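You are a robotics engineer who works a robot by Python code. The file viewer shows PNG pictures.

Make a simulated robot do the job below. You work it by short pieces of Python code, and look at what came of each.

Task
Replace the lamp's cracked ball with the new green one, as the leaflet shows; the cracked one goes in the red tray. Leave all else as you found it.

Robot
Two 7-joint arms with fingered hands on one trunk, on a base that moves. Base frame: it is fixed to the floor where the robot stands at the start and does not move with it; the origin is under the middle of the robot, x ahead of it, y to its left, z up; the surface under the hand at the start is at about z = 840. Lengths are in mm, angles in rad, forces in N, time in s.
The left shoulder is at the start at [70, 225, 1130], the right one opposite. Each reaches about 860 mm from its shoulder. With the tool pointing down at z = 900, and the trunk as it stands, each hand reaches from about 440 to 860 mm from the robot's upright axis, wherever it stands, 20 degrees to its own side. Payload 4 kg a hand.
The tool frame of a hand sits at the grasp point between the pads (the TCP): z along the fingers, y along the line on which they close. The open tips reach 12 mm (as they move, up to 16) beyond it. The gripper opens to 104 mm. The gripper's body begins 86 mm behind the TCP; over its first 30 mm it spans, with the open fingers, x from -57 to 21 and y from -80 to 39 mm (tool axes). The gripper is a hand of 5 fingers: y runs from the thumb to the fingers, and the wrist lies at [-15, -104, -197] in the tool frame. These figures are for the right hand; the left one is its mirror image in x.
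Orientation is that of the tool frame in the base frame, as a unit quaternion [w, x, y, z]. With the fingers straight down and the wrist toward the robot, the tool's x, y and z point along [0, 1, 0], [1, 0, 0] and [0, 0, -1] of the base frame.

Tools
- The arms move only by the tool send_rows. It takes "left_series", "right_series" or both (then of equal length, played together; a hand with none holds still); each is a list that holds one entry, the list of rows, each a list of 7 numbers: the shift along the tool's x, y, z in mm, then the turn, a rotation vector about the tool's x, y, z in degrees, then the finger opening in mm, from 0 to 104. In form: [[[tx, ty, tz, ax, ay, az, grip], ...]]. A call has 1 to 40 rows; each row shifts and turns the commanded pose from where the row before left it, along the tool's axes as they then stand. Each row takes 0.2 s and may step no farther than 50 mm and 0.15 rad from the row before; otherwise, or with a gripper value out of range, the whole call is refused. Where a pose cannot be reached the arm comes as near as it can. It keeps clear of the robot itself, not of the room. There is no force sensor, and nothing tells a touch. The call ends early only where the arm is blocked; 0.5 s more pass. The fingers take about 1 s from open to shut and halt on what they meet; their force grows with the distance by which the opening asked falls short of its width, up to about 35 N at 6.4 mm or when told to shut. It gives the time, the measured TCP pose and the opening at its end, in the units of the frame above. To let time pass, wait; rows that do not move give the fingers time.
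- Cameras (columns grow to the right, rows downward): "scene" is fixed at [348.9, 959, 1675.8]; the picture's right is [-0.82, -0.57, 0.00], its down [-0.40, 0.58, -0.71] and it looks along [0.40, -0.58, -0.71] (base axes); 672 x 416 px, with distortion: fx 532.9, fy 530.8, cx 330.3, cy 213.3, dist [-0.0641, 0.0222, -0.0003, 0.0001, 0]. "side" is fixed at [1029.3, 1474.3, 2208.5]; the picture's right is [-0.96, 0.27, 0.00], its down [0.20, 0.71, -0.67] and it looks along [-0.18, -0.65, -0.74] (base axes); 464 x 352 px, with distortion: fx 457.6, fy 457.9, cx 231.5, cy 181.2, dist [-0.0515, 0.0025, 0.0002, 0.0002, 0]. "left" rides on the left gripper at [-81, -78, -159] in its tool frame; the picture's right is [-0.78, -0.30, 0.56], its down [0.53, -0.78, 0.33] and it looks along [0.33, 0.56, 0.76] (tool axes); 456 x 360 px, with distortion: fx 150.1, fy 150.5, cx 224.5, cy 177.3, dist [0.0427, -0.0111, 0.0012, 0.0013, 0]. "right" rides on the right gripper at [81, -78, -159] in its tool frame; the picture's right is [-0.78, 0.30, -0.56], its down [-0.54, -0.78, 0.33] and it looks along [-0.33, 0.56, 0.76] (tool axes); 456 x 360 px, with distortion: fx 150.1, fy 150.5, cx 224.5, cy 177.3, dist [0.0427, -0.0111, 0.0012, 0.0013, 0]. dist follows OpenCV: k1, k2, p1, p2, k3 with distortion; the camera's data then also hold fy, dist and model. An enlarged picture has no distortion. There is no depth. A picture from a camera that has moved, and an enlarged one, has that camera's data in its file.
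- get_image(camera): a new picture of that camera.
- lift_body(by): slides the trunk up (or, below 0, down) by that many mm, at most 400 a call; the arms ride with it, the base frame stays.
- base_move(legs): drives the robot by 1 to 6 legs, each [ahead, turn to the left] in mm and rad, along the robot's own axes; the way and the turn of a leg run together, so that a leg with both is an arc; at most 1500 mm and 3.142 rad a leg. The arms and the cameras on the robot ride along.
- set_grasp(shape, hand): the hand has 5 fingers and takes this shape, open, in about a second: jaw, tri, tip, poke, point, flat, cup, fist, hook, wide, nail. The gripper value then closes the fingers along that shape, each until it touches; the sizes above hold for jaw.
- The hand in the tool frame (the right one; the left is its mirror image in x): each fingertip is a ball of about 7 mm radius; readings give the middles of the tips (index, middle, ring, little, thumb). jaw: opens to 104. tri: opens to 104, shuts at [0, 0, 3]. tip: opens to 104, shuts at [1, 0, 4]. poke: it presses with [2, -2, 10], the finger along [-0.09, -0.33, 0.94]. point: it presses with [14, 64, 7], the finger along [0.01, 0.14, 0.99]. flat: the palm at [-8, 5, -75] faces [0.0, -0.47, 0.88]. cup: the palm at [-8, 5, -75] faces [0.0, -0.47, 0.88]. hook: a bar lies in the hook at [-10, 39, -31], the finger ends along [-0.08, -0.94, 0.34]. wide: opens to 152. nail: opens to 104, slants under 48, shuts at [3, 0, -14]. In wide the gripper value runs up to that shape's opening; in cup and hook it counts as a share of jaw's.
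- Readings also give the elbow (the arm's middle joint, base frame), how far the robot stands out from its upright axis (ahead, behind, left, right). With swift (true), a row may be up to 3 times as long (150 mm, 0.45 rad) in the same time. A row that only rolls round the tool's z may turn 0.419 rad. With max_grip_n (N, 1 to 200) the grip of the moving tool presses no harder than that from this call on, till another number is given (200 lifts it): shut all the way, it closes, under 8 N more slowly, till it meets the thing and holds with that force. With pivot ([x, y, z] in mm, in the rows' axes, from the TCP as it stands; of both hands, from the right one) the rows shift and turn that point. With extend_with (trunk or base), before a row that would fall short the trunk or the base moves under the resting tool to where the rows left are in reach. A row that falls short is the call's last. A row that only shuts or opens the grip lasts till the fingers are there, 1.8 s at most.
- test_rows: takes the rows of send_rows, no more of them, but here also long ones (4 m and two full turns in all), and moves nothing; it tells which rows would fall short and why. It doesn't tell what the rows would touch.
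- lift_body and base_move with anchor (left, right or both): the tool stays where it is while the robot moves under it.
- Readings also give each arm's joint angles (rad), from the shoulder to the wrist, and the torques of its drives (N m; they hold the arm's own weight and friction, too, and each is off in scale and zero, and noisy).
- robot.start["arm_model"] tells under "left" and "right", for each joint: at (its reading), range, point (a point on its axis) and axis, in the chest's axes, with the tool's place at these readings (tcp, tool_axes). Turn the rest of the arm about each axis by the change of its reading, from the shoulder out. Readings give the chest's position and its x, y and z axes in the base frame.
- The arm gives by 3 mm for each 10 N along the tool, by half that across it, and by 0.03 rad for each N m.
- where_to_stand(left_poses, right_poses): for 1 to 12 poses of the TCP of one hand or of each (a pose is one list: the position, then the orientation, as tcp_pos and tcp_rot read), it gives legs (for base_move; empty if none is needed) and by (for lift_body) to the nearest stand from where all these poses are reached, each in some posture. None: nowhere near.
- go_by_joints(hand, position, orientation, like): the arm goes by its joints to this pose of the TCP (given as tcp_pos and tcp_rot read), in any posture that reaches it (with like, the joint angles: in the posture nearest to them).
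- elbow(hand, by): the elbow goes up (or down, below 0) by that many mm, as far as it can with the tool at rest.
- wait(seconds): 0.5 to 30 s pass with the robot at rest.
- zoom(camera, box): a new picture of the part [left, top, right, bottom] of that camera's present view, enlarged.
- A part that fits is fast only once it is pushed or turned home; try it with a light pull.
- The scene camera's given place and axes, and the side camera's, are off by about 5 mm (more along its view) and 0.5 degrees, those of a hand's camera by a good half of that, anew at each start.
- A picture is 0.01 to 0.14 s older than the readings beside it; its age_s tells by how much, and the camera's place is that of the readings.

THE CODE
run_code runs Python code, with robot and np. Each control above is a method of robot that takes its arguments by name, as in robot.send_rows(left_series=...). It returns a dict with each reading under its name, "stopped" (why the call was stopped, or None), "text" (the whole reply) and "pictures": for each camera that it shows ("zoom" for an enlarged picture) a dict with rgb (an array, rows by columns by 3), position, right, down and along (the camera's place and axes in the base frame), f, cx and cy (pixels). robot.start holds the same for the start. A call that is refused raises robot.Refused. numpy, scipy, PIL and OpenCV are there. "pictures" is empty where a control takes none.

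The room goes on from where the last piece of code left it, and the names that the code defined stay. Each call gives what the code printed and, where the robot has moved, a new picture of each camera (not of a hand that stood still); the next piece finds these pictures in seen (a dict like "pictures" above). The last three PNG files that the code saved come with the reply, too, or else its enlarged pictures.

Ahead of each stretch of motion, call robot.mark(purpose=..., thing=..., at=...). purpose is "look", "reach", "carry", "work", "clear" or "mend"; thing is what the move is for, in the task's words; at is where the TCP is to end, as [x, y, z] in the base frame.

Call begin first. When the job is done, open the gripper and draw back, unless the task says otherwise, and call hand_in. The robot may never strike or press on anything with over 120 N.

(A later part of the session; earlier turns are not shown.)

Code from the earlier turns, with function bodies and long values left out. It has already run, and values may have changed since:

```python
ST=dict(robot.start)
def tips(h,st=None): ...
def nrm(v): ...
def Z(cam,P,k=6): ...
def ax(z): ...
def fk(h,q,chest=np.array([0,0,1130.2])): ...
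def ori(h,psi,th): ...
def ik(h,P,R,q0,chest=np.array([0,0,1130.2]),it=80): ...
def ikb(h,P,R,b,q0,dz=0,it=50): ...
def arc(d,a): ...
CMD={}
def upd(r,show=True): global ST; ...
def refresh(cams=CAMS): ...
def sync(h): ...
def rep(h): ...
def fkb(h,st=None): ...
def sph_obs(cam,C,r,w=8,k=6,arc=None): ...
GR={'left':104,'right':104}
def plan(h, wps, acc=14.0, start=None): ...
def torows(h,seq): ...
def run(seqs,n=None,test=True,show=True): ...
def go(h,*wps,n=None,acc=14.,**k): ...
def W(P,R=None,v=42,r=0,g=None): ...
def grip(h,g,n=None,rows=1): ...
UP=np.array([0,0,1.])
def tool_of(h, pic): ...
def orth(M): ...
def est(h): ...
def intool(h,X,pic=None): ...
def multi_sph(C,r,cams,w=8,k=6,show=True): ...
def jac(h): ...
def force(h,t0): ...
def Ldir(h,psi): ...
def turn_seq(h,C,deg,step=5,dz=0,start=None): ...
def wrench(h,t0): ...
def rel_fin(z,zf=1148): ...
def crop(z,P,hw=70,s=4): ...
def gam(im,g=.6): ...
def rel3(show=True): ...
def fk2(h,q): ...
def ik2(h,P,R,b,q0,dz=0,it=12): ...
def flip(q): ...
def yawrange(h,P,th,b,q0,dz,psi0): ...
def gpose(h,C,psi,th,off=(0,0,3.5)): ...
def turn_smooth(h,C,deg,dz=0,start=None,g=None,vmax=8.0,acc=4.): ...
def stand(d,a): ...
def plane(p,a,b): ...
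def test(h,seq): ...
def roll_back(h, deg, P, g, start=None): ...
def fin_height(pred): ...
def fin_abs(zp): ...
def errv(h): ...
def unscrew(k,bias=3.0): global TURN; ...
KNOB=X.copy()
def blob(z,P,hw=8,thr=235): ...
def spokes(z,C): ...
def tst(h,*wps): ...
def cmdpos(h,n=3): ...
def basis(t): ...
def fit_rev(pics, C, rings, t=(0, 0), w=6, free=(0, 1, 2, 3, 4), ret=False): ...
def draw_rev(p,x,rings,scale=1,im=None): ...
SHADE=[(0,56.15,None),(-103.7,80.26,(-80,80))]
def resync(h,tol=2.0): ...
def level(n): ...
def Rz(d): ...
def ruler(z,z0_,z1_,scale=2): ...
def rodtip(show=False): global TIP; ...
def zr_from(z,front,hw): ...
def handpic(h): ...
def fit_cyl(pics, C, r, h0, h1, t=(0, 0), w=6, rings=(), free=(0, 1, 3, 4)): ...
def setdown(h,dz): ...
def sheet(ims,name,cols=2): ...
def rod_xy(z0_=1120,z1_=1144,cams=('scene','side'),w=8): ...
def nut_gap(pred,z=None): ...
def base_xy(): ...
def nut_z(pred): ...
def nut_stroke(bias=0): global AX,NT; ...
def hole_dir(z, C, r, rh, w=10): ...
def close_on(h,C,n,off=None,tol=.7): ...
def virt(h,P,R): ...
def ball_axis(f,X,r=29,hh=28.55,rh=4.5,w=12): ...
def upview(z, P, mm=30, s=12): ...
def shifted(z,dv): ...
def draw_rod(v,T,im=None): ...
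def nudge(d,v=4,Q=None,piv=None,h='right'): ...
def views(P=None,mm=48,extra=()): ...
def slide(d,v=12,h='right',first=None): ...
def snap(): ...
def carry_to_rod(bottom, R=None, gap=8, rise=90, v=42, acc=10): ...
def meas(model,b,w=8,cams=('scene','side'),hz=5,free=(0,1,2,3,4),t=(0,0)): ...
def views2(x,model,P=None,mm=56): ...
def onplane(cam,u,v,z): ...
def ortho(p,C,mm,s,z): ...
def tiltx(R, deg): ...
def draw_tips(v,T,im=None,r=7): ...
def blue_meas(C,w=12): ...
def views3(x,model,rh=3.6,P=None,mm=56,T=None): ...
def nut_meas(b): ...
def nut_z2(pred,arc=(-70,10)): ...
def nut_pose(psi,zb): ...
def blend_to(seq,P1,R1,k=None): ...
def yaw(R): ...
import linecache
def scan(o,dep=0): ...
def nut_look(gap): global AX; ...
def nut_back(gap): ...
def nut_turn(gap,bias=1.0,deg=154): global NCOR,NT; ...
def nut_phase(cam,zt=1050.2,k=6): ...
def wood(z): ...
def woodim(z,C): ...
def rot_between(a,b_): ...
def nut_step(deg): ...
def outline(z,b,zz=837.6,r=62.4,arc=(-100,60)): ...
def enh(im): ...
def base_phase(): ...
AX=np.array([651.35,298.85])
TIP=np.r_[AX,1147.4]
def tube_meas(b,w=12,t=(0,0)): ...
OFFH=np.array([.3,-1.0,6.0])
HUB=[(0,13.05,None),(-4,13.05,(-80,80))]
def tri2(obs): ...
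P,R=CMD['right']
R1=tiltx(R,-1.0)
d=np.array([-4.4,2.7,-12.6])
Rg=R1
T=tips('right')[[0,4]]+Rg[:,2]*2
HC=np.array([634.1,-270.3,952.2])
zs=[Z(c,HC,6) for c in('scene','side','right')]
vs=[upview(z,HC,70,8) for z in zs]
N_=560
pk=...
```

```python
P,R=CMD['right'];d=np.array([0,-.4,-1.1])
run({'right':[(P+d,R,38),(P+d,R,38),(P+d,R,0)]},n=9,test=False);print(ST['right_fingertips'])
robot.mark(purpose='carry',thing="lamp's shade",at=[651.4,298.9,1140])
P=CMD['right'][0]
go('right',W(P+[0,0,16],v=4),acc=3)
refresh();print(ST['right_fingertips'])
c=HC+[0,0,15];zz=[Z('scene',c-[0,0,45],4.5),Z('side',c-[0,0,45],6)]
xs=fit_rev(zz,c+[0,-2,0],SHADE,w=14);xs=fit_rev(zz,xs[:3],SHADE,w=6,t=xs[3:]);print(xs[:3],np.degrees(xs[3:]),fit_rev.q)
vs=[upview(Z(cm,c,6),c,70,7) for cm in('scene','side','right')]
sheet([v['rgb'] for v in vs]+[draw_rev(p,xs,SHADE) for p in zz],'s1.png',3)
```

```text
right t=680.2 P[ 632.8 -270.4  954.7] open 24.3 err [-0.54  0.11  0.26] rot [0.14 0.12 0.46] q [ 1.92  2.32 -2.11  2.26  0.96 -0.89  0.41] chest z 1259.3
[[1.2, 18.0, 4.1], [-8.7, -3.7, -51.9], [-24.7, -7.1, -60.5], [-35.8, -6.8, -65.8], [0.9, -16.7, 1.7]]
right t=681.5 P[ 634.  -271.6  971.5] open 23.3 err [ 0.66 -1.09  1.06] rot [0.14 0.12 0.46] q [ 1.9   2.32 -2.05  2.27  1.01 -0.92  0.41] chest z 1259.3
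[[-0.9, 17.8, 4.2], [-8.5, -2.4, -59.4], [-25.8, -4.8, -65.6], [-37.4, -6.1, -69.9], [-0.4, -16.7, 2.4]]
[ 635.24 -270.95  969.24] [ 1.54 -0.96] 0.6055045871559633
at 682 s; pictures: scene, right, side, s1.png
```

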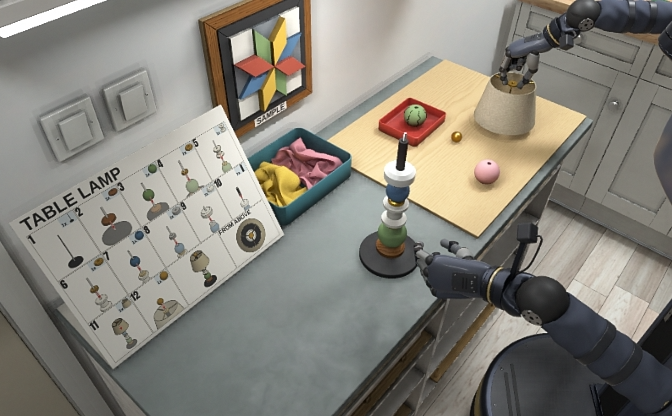

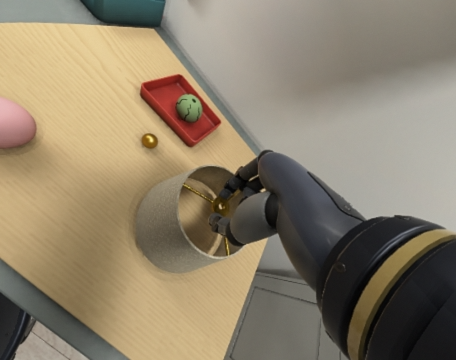

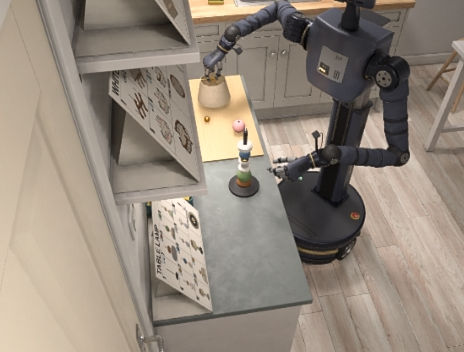

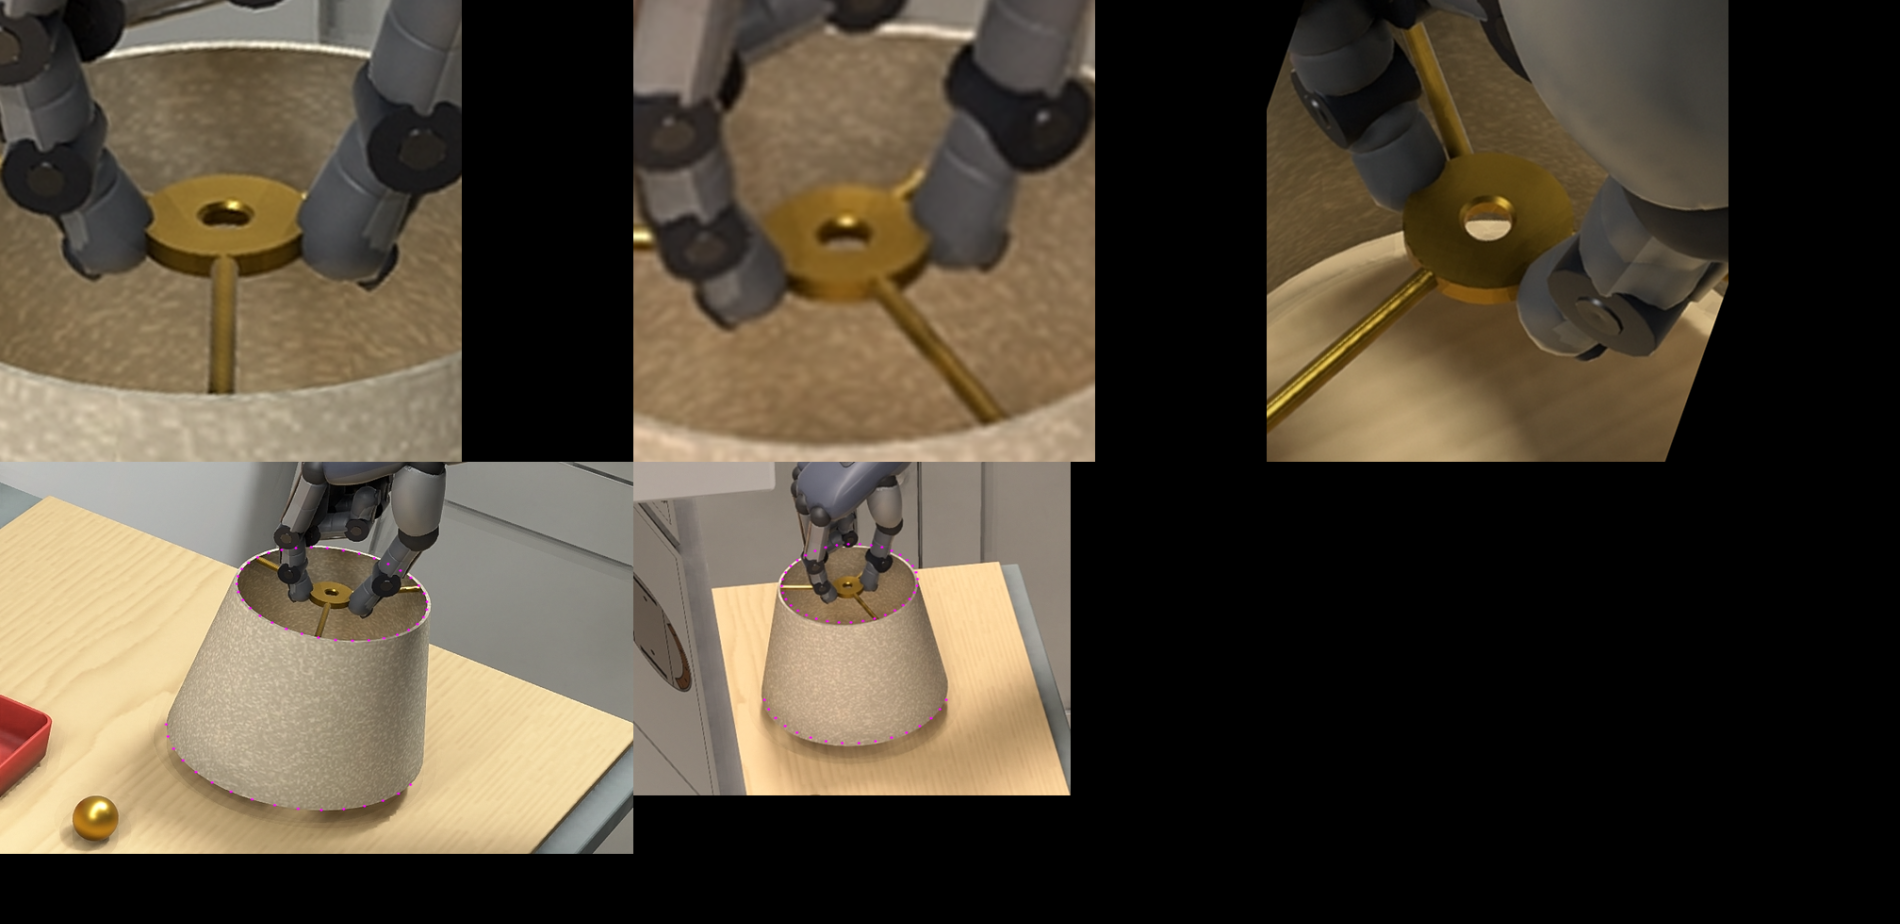

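```python
resync('right');P,R=CMD['right'];handpic('right')
o=R.T@(np.array([635.2,-270.3,968.8])-est('right'));print(o)
R1=Rz(44.5)@R;Ph=TIP+[0,0,18]-R1@o
wp=[W(P+[0,0,90],v=26,r=45),W([Ph[0]-3,Ph[1]-135,1288],Rz(34)@R,r=45,v=38),W([Ph[0],Ph[1],1288],R1,r=22,v=24),W(Ph+[0,0,14],R1,r=6,v=18),W(Ph,R1,v=6)]
s=plan('right',wp,acc=6)
for p,r,g_ in s:
    dxy=np.linalg.norm(p[:2]-AX)
    if 40<dxy<130: print(p.round(),'dist %.0f bottom over tip %.0f'%(dxy,p[2]-2-103.7-TIP[2]))
print(len(s),test('right',s[:40]))
```

```text
[0.59 1.54 2.3 ]
[ 648.  183. 1286.] dist 116 bottom over tip 33
[ 649.  208. 1288.] dist 91 bottom over tip 35
[ 649.  231. 1288.] dist 68 bottom over tip 35
[ 650.  254. 1288.] dist 44 bottom over tip 35
32 every row is in reach
at 682 s; pictures: scene, side
```

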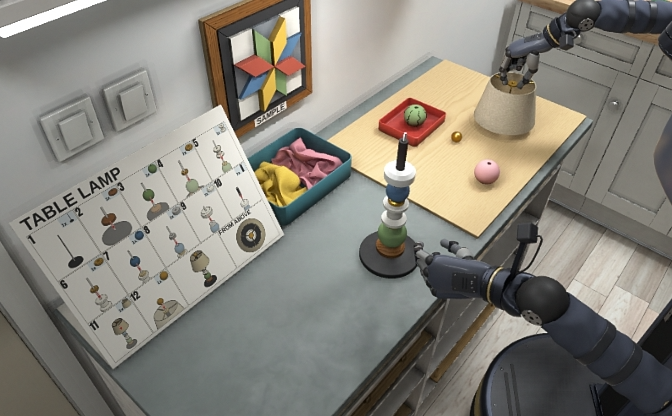

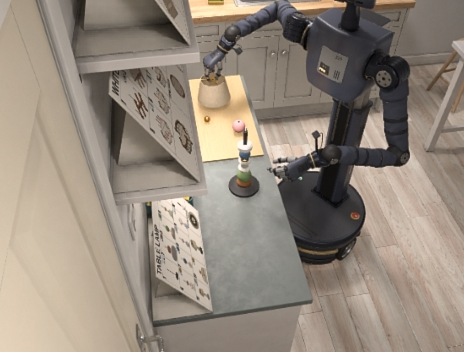

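```python
run({'right':s})
refresh();print(ST['right_fingertips'])
c=est('right')+R1@o;print(c-TIP)
def shade_meas(c,w=14,t=(0,0)):
    zz=[Z('scene',c-[0,0,45],3.3),Z('side',c-[0,0,45],6)]
    xs=fit_rev(zz,c,SHADE,w=w,t=t);xs=fit_rev(zz,xs[:3],SHADE,w=5,t=xs[3:]);q=fit_rev.q
    zs=[Z(cm,xs[:3],6) for cm in('scene','side')]
    xh=fit_rev(zs,xs[:3],[(0,13.05,None),(0,4.3,None)],w=6,t=xs[3:],free=(0,1,2))
    print('shade',xs[:3]-TIP,np.degrees(xs[3:]),q,'hub',xh[:3]-TIP,fit_rev.q,'spokes',[spokes(z,xs[:3]-[0,0,2]) for z in zs])
    vs=[upview(z,xs[:3]-[0,0,6],70,7) for z in zs+[Z('right',xs[:3],6)]]
    sheet([draw_rod(v,TIP,draw_rev(v,xh,HUB)) for v in vs]+[draw_rev(p,xs,SHADE) for p in zz],'s1.png',3);return xs,xh
xs,xh=shade_meas(c)
```

```text
right t=688.4 P[ 648.5  299.2 1166.9] open 22.9 err [-2.42  1.98 -0.77] rot [ 0.06 -0.07  0.45] q [ 1.83  0.5  -1.59  1.71  1.34 -1.17  0.83] chest z 1260.2
[[-0.9, 17.8, 4.2], [-8.5, -2.4, -59.4], [-25.4, -4.7, -65.9], [-37.4, -6.1, -69.9], [-0.4, -16.7, 2.4]]
[-3.16  1.44 18.24]
shade [-0.64 -0.38 18.02] [0.54 0.67] 0.8584615384615385 hub [-0.46 -1.   17.74] 0.7274881516587678 spokes [np.float64(28.5), np.float64(27.0)]
at 688 s; pictures: scene, right, side, s1.png
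```

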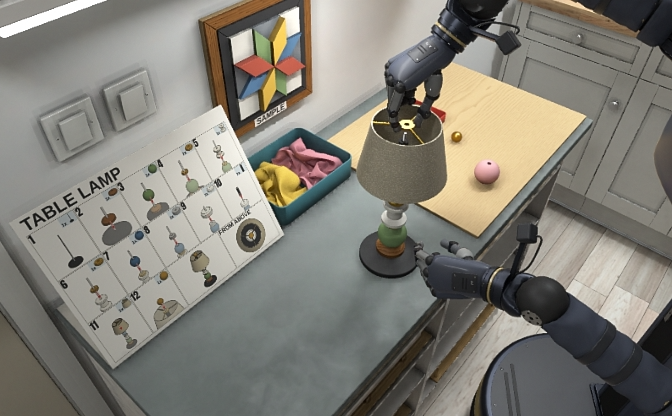

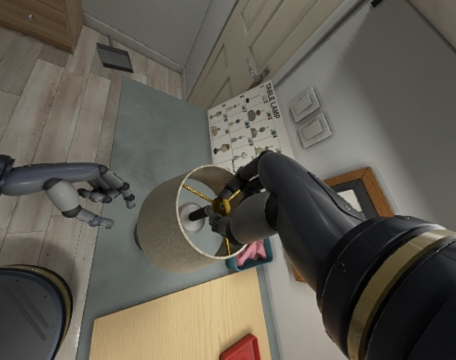

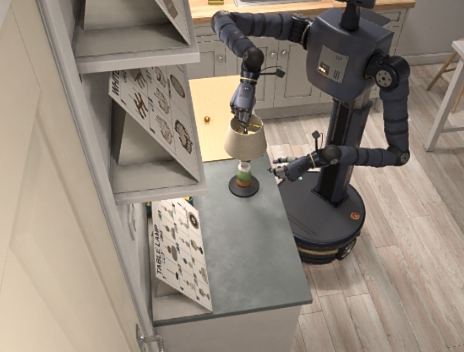

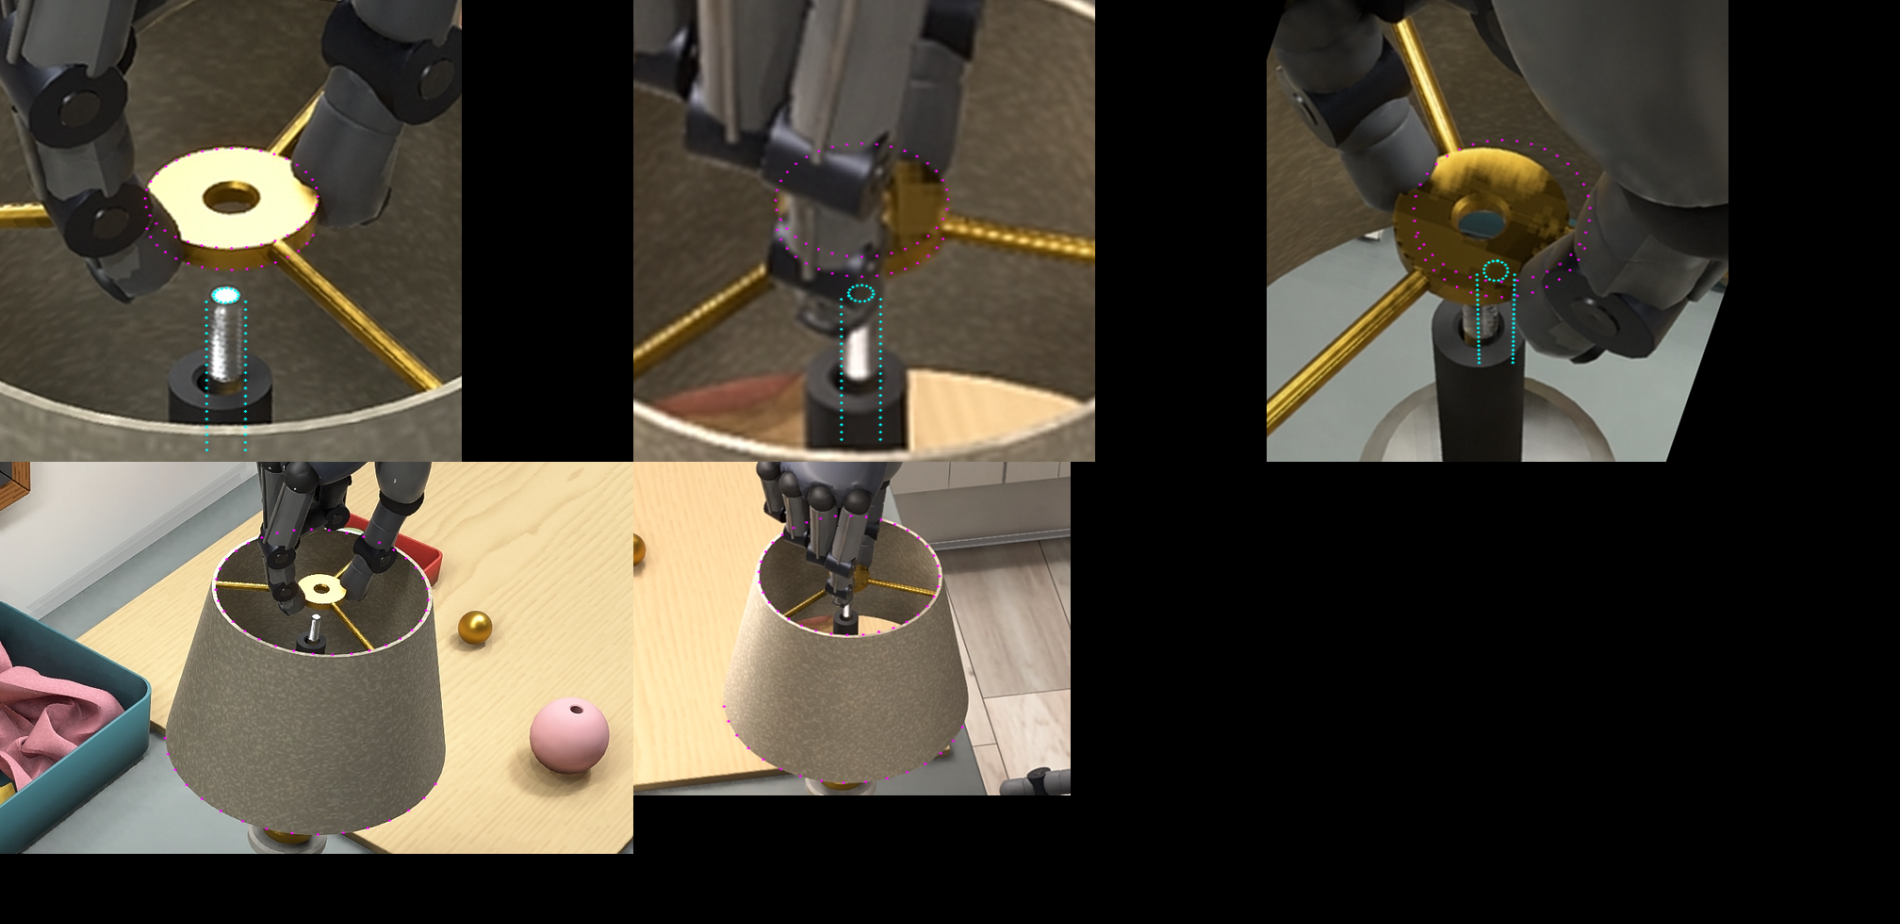

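```python
resync('right');nudge([.5,.5,-11.3],v=4)
refresh();xs,xh=shade_meas(TIP+[0,0,6.6],w=8)
```

```text
resync right [-3.85  0.97 -0.54]
  err [-0.44 -1.99  0.79]
shade [-1.19 -1.2   5.71] [1.33 0.12] 0.8536585365853658 hub [-0.92 -1.94  5.38] 0.7279236276849642 spokes [np.float64(29.0), np.float64(27.5)]
at 689 s; pictures: scene, right, side, s1.png
```

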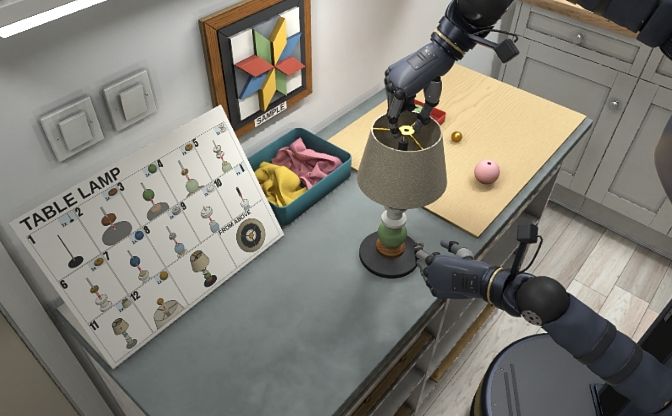

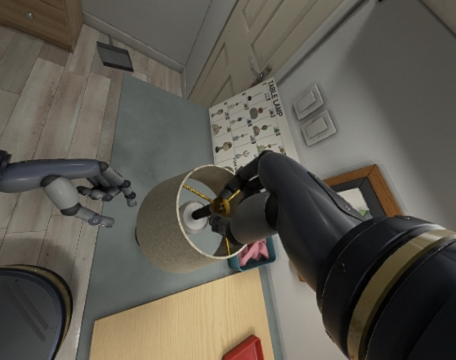

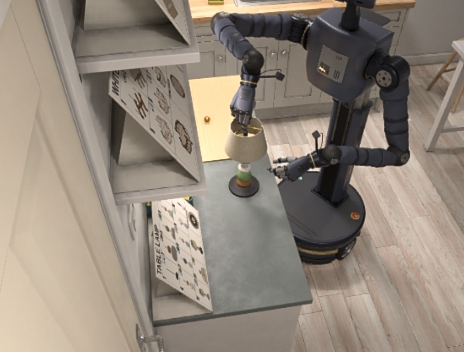

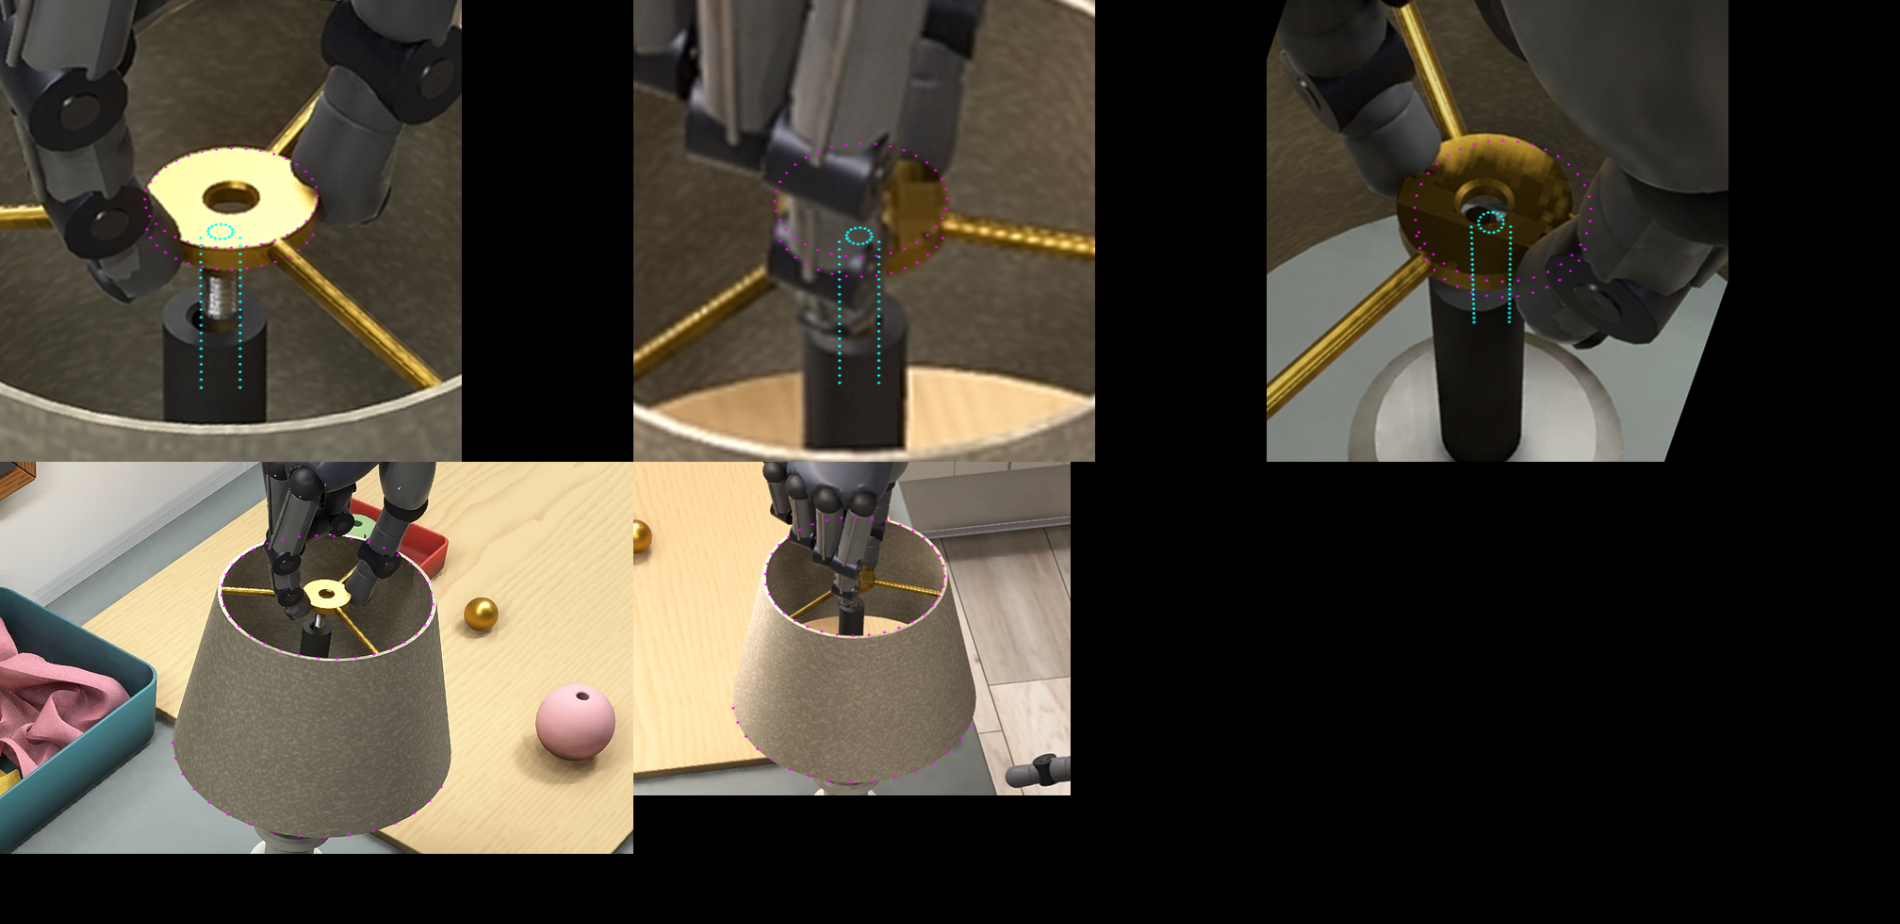

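```python
P,R=CMD['right'];t0=np.array(ST['right_joint torques']);d=np.array([1.3,1.0,0])
go('right',W(P+d+[0,0,-.5],R,v=1.5,r=.4),W(P+d+[0,0,-7],R,v=2),acc=3,show=False)
print(errv('right'),force('right',t0)[0],ST['right_fingertips'][0],ST['right_fingertips'][4])
refresh();xs,xh=shade_meas(TIP+[0,0,-1.4],w=8)
```

```text
[-0.28  0.68 -0.2 ] [-0.36 -2.96  0.75] [-0.3, 16.8, 2.5] [0.2, -18.0, 2.6]
shade [ 0.27  0.6  -1.5 ] [ 0.02 -1.71] 0.8553846153846154 hub [ 1.06 -1.3  -2.82] 0.6961722488038278 spokes [np.float64(30.0), np.float64(28.5)]
at 691 s; pictures: scene, right, side, s1.png
```

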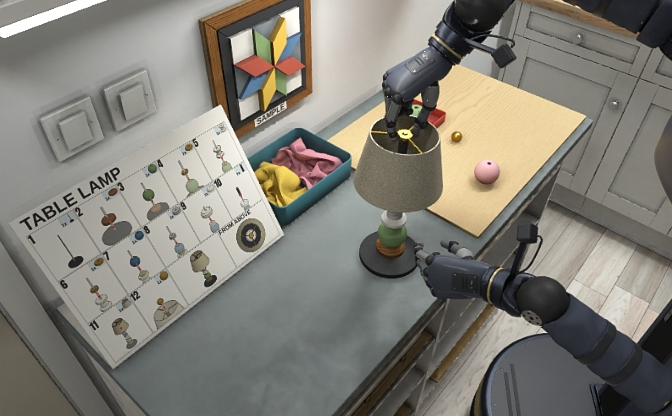

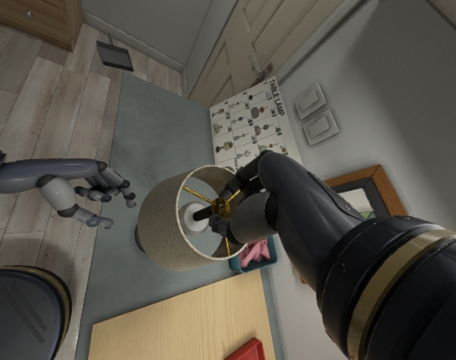

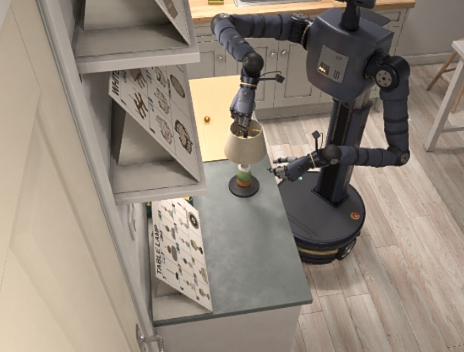

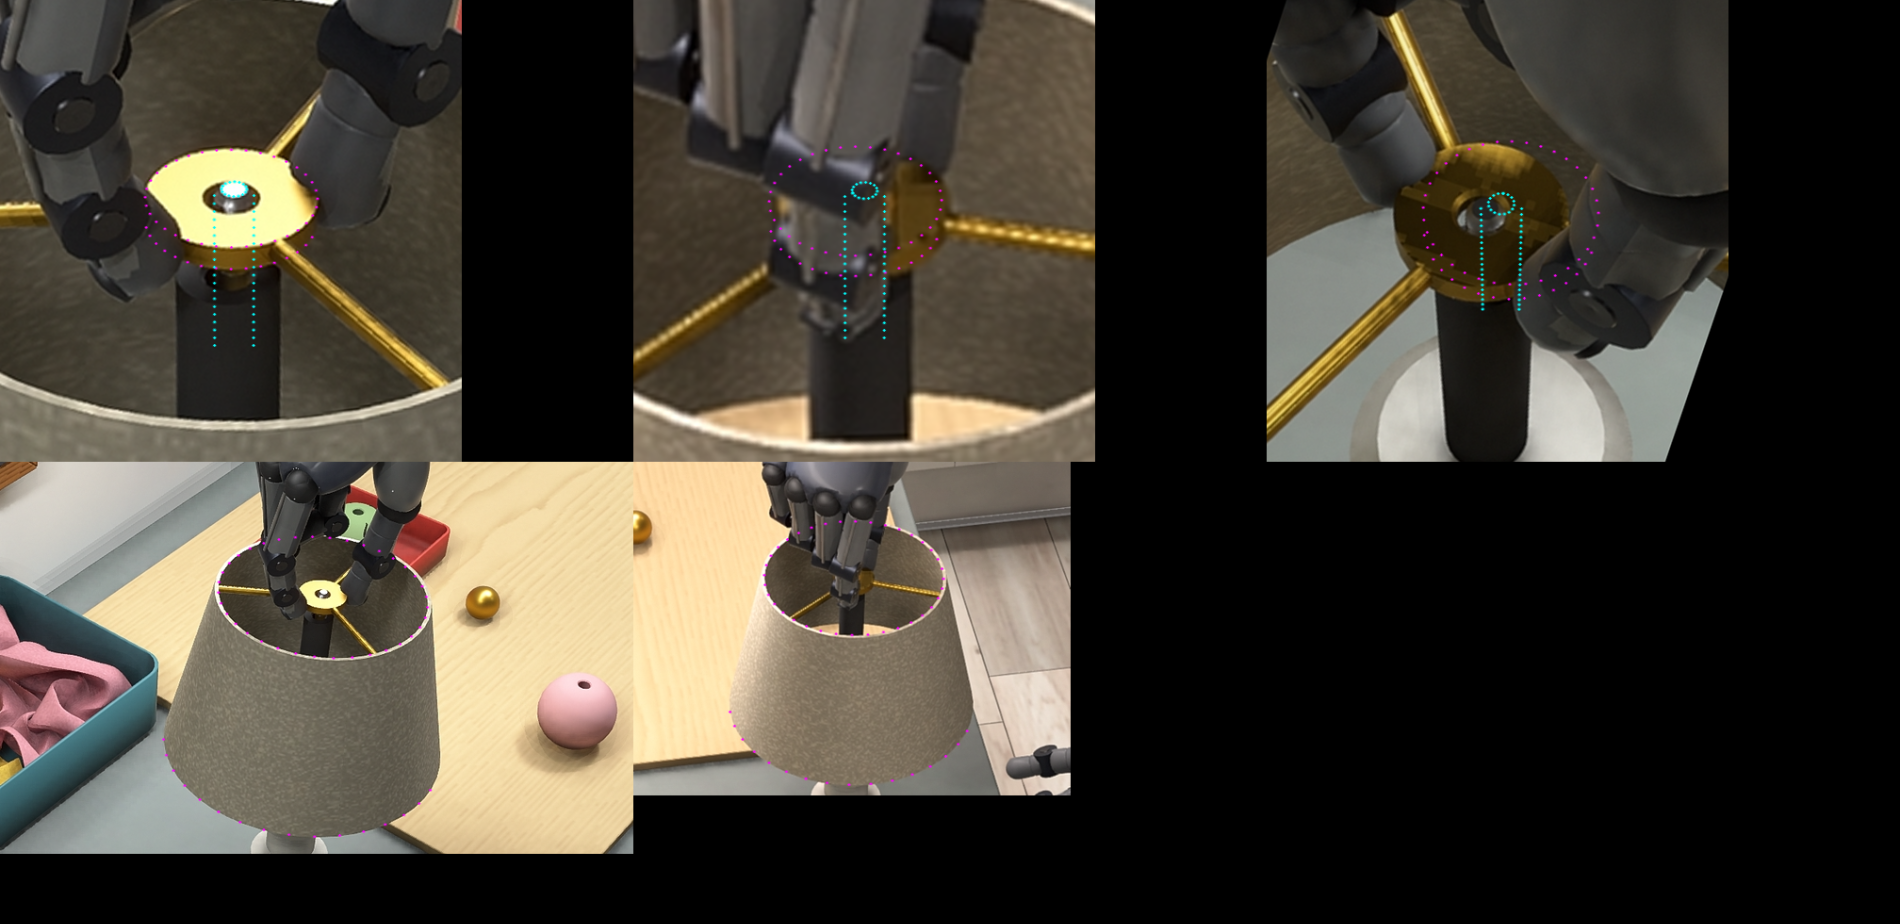

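```python
P,R=CMD['right'];t0=np.array(ST['right_joint torques'])
s=turn_smooth('right',TIP,-4,dz=-10,g=0,vmax=1.1,acc=.6);s=[(p+np.array([-.3,-.3,0]),r,g) for p,r,g in s]
run({'right':s},show=False)
print(errv('right'),force('right',t0)[0],ST['right_fingertips'][0],ST['right_fingertips'][4])
refresh();xs,xh=shade_meas(TIP+[0,0,-11.5],w=8)
X,fs=multi_sph(KNOB,14,('scene','side'),w=8);print(X)
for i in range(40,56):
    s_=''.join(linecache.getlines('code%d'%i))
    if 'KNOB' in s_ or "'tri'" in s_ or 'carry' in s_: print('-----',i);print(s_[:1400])
```

```text
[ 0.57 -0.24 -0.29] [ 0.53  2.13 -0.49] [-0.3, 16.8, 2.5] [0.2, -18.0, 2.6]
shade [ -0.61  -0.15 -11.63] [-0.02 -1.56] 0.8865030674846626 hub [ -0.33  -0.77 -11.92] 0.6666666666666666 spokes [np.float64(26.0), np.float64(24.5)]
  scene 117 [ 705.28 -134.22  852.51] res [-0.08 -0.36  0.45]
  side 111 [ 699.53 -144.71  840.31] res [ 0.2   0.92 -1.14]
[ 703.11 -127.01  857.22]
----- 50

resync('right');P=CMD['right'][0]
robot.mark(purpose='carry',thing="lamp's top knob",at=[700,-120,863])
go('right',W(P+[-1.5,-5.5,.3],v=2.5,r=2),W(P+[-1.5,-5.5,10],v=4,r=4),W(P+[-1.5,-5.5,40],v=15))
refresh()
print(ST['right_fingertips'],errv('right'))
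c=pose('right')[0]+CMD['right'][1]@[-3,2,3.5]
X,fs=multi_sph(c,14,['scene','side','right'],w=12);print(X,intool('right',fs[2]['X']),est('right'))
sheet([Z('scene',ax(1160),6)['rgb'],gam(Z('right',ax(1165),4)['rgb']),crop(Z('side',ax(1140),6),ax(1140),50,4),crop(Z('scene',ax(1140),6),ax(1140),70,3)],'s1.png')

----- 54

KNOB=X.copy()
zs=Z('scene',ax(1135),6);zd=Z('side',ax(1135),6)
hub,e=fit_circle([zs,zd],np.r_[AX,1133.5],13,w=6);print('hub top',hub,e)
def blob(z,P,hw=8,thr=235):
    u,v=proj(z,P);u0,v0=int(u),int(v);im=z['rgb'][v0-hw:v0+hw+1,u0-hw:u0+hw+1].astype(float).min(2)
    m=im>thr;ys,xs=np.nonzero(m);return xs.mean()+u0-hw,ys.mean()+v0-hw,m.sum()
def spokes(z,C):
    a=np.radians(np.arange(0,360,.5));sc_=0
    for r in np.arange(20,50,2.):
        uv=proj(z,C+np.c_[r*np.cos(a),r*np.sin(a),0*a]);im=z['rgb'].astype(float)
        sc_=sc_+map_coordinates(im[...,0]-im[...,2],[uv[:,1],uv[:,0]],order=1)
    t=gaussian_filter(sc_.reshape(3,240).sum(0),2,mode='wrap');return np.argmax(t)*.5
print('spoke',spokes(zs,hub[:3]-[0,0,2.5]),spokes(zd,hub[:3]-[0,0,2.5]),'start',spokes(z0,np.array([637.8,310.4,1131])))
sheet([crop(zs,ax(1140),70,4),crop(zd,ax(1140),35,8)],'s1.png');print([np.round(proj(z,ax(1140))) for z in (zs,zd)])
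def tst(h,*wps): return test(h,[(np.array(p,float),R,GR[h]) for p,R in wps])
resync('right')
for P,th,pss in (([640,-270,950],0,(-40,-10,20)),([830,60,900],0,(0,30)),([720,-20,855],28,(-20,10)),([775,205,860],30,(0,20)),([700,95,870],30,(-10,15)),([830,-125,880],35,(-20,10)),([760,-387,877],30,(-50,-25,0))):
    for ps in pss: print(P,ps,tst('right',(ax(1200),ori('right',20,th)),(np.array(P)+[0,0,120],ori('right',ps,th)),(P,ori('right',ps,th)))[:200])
at 692 s; pictures: scene, right, side, s1.png
```

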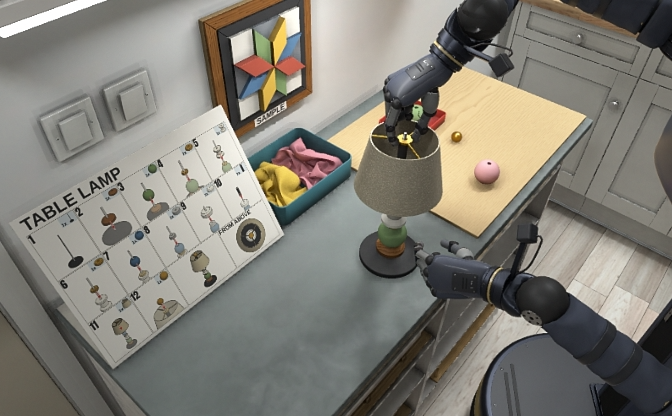

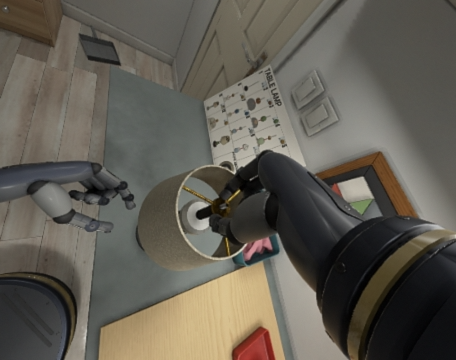

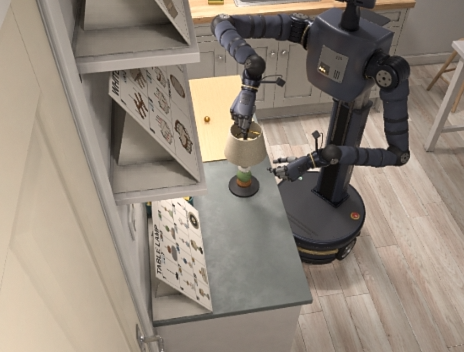

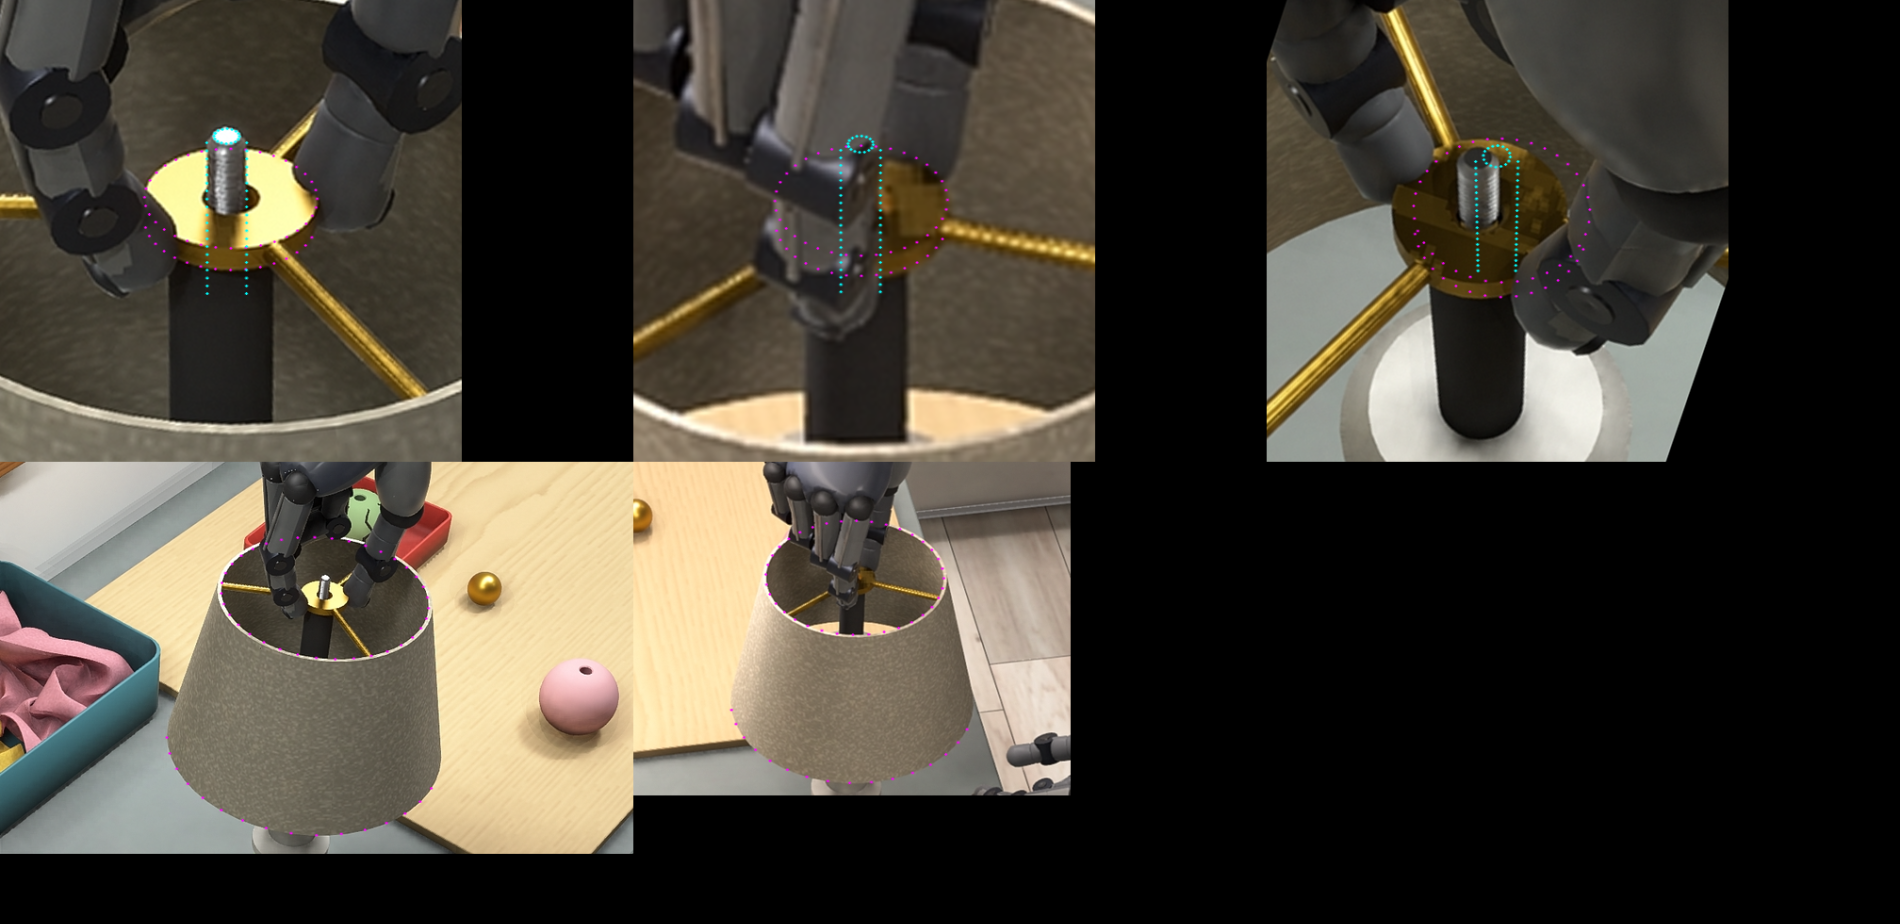

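```python
resync('right');P,R=CMD['right']
robot.mark(purpose='clear',thing="lamp's shade",at=list(P+UP*50))
run({'right':[(P,R,42)]},test=False,show=False)
CK=np.array([703.0,-126.2,858.0]);Rg=ori('right',10,0)
robot.mark(purpose='reach',thing="lamp's top knob",at=list(CK+UP*6))
go('right',W(P+UP*62,R,v=16,r=28,g=42),W([672,130,1165],ori('right',30,0),v=42,r=70,g=60),W(CK+UP*150,Rg,v=42,r=50,g=80),W(CK+UP*75,Rg,v=22),acc=11)
r=upd(robot.set_grasp(shape='tri',hand='right'));GR['right']=104;print(r['right_fingertips'],r['right_opening'])
resync('right')
go('right',W(CK+UP*30,Rg,v=14,g=44,r=5),W(CK+UP*19,Rg,v=6),acc=7,n=10)
refresh();print(ST['right_fingertips'])
xs,xh=shade_meas(TIP+[0,0,-11.7],w=8)
X,fs=multi_sph(CK,14,('scene','side','right'),w=10);print(X)
zs=[Z(c,CK,6) for c in('scene','side','right','left')]
vs=[upview(z,CK+UP*6,84,6.6) for z in zs];T=tips('right')[[0,1,4]]+Rg[:,2]*2;print(T-X)
sheet([draw_tips(v,T) for v in vs],'s2.png',2)
```

```text
right t=697.9 P[ 705.3 -127.7  934.1] open 81.2 err [ 2.3 -1.5  1.1] rot [-0.1   0.24  0.55] q [ 1.46  1.61 -1.92  2.19  0.62 -0.9   1.29] chest z 1258.2
[[8.7, 59.8, 3.0], [-9.2, 54.8, 4.4], [-24.8, -7.1, -54.9], [-36.4, -7.9, -61.2], [0.5, -57.9, 1.8]] 97.1
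  resync right [ 3.46 -0.19  0.89]
right t=700.5 P[ 702.6 -127.9  875.8] open 44.1 err [-0.4 -1.7 -1.2] rot [-0.1   0.24  0.55] q [ 1.33  1.51 -2.    2.09  0.4  -0.81  1.51] chest z 1262.1
[[8.4, 29.2, 4.4], [-9.6, 28.6, 3.6], [-24.8, -7.1, -54.9], [-36.4, -8.2, -62.8], [-0.3, -29.8, 3.2]]
shade [ -0.02   0.65 -11.75] [-0.03 -0.27] 0.9221902017291066 hub [  0.03   0.42 -11.82] 0.8638297872340426 spokes [np.float64(22.0), np.float64(23.5)]
  scene 116 [ 705.89 -136.01  851.2 ] res [-0.21 -0.46  0.52]
  side 120 [ 698.88 -146.99  838.18] res [ 0.57  0.85 -1.15]
  right 110 [ 703.51 -124.53  855.7 ] res [-0.22  1.66 -0.7 ]
[ 702.84 -125.56  858.19]
[[ 26.91  11.25  11.07]
 [ 29.62  -6.55  11.89]
 [-29.49  -8.1   12.54]]
at 700 s; pictures: scene, right, side, s1.png, s2.png
```

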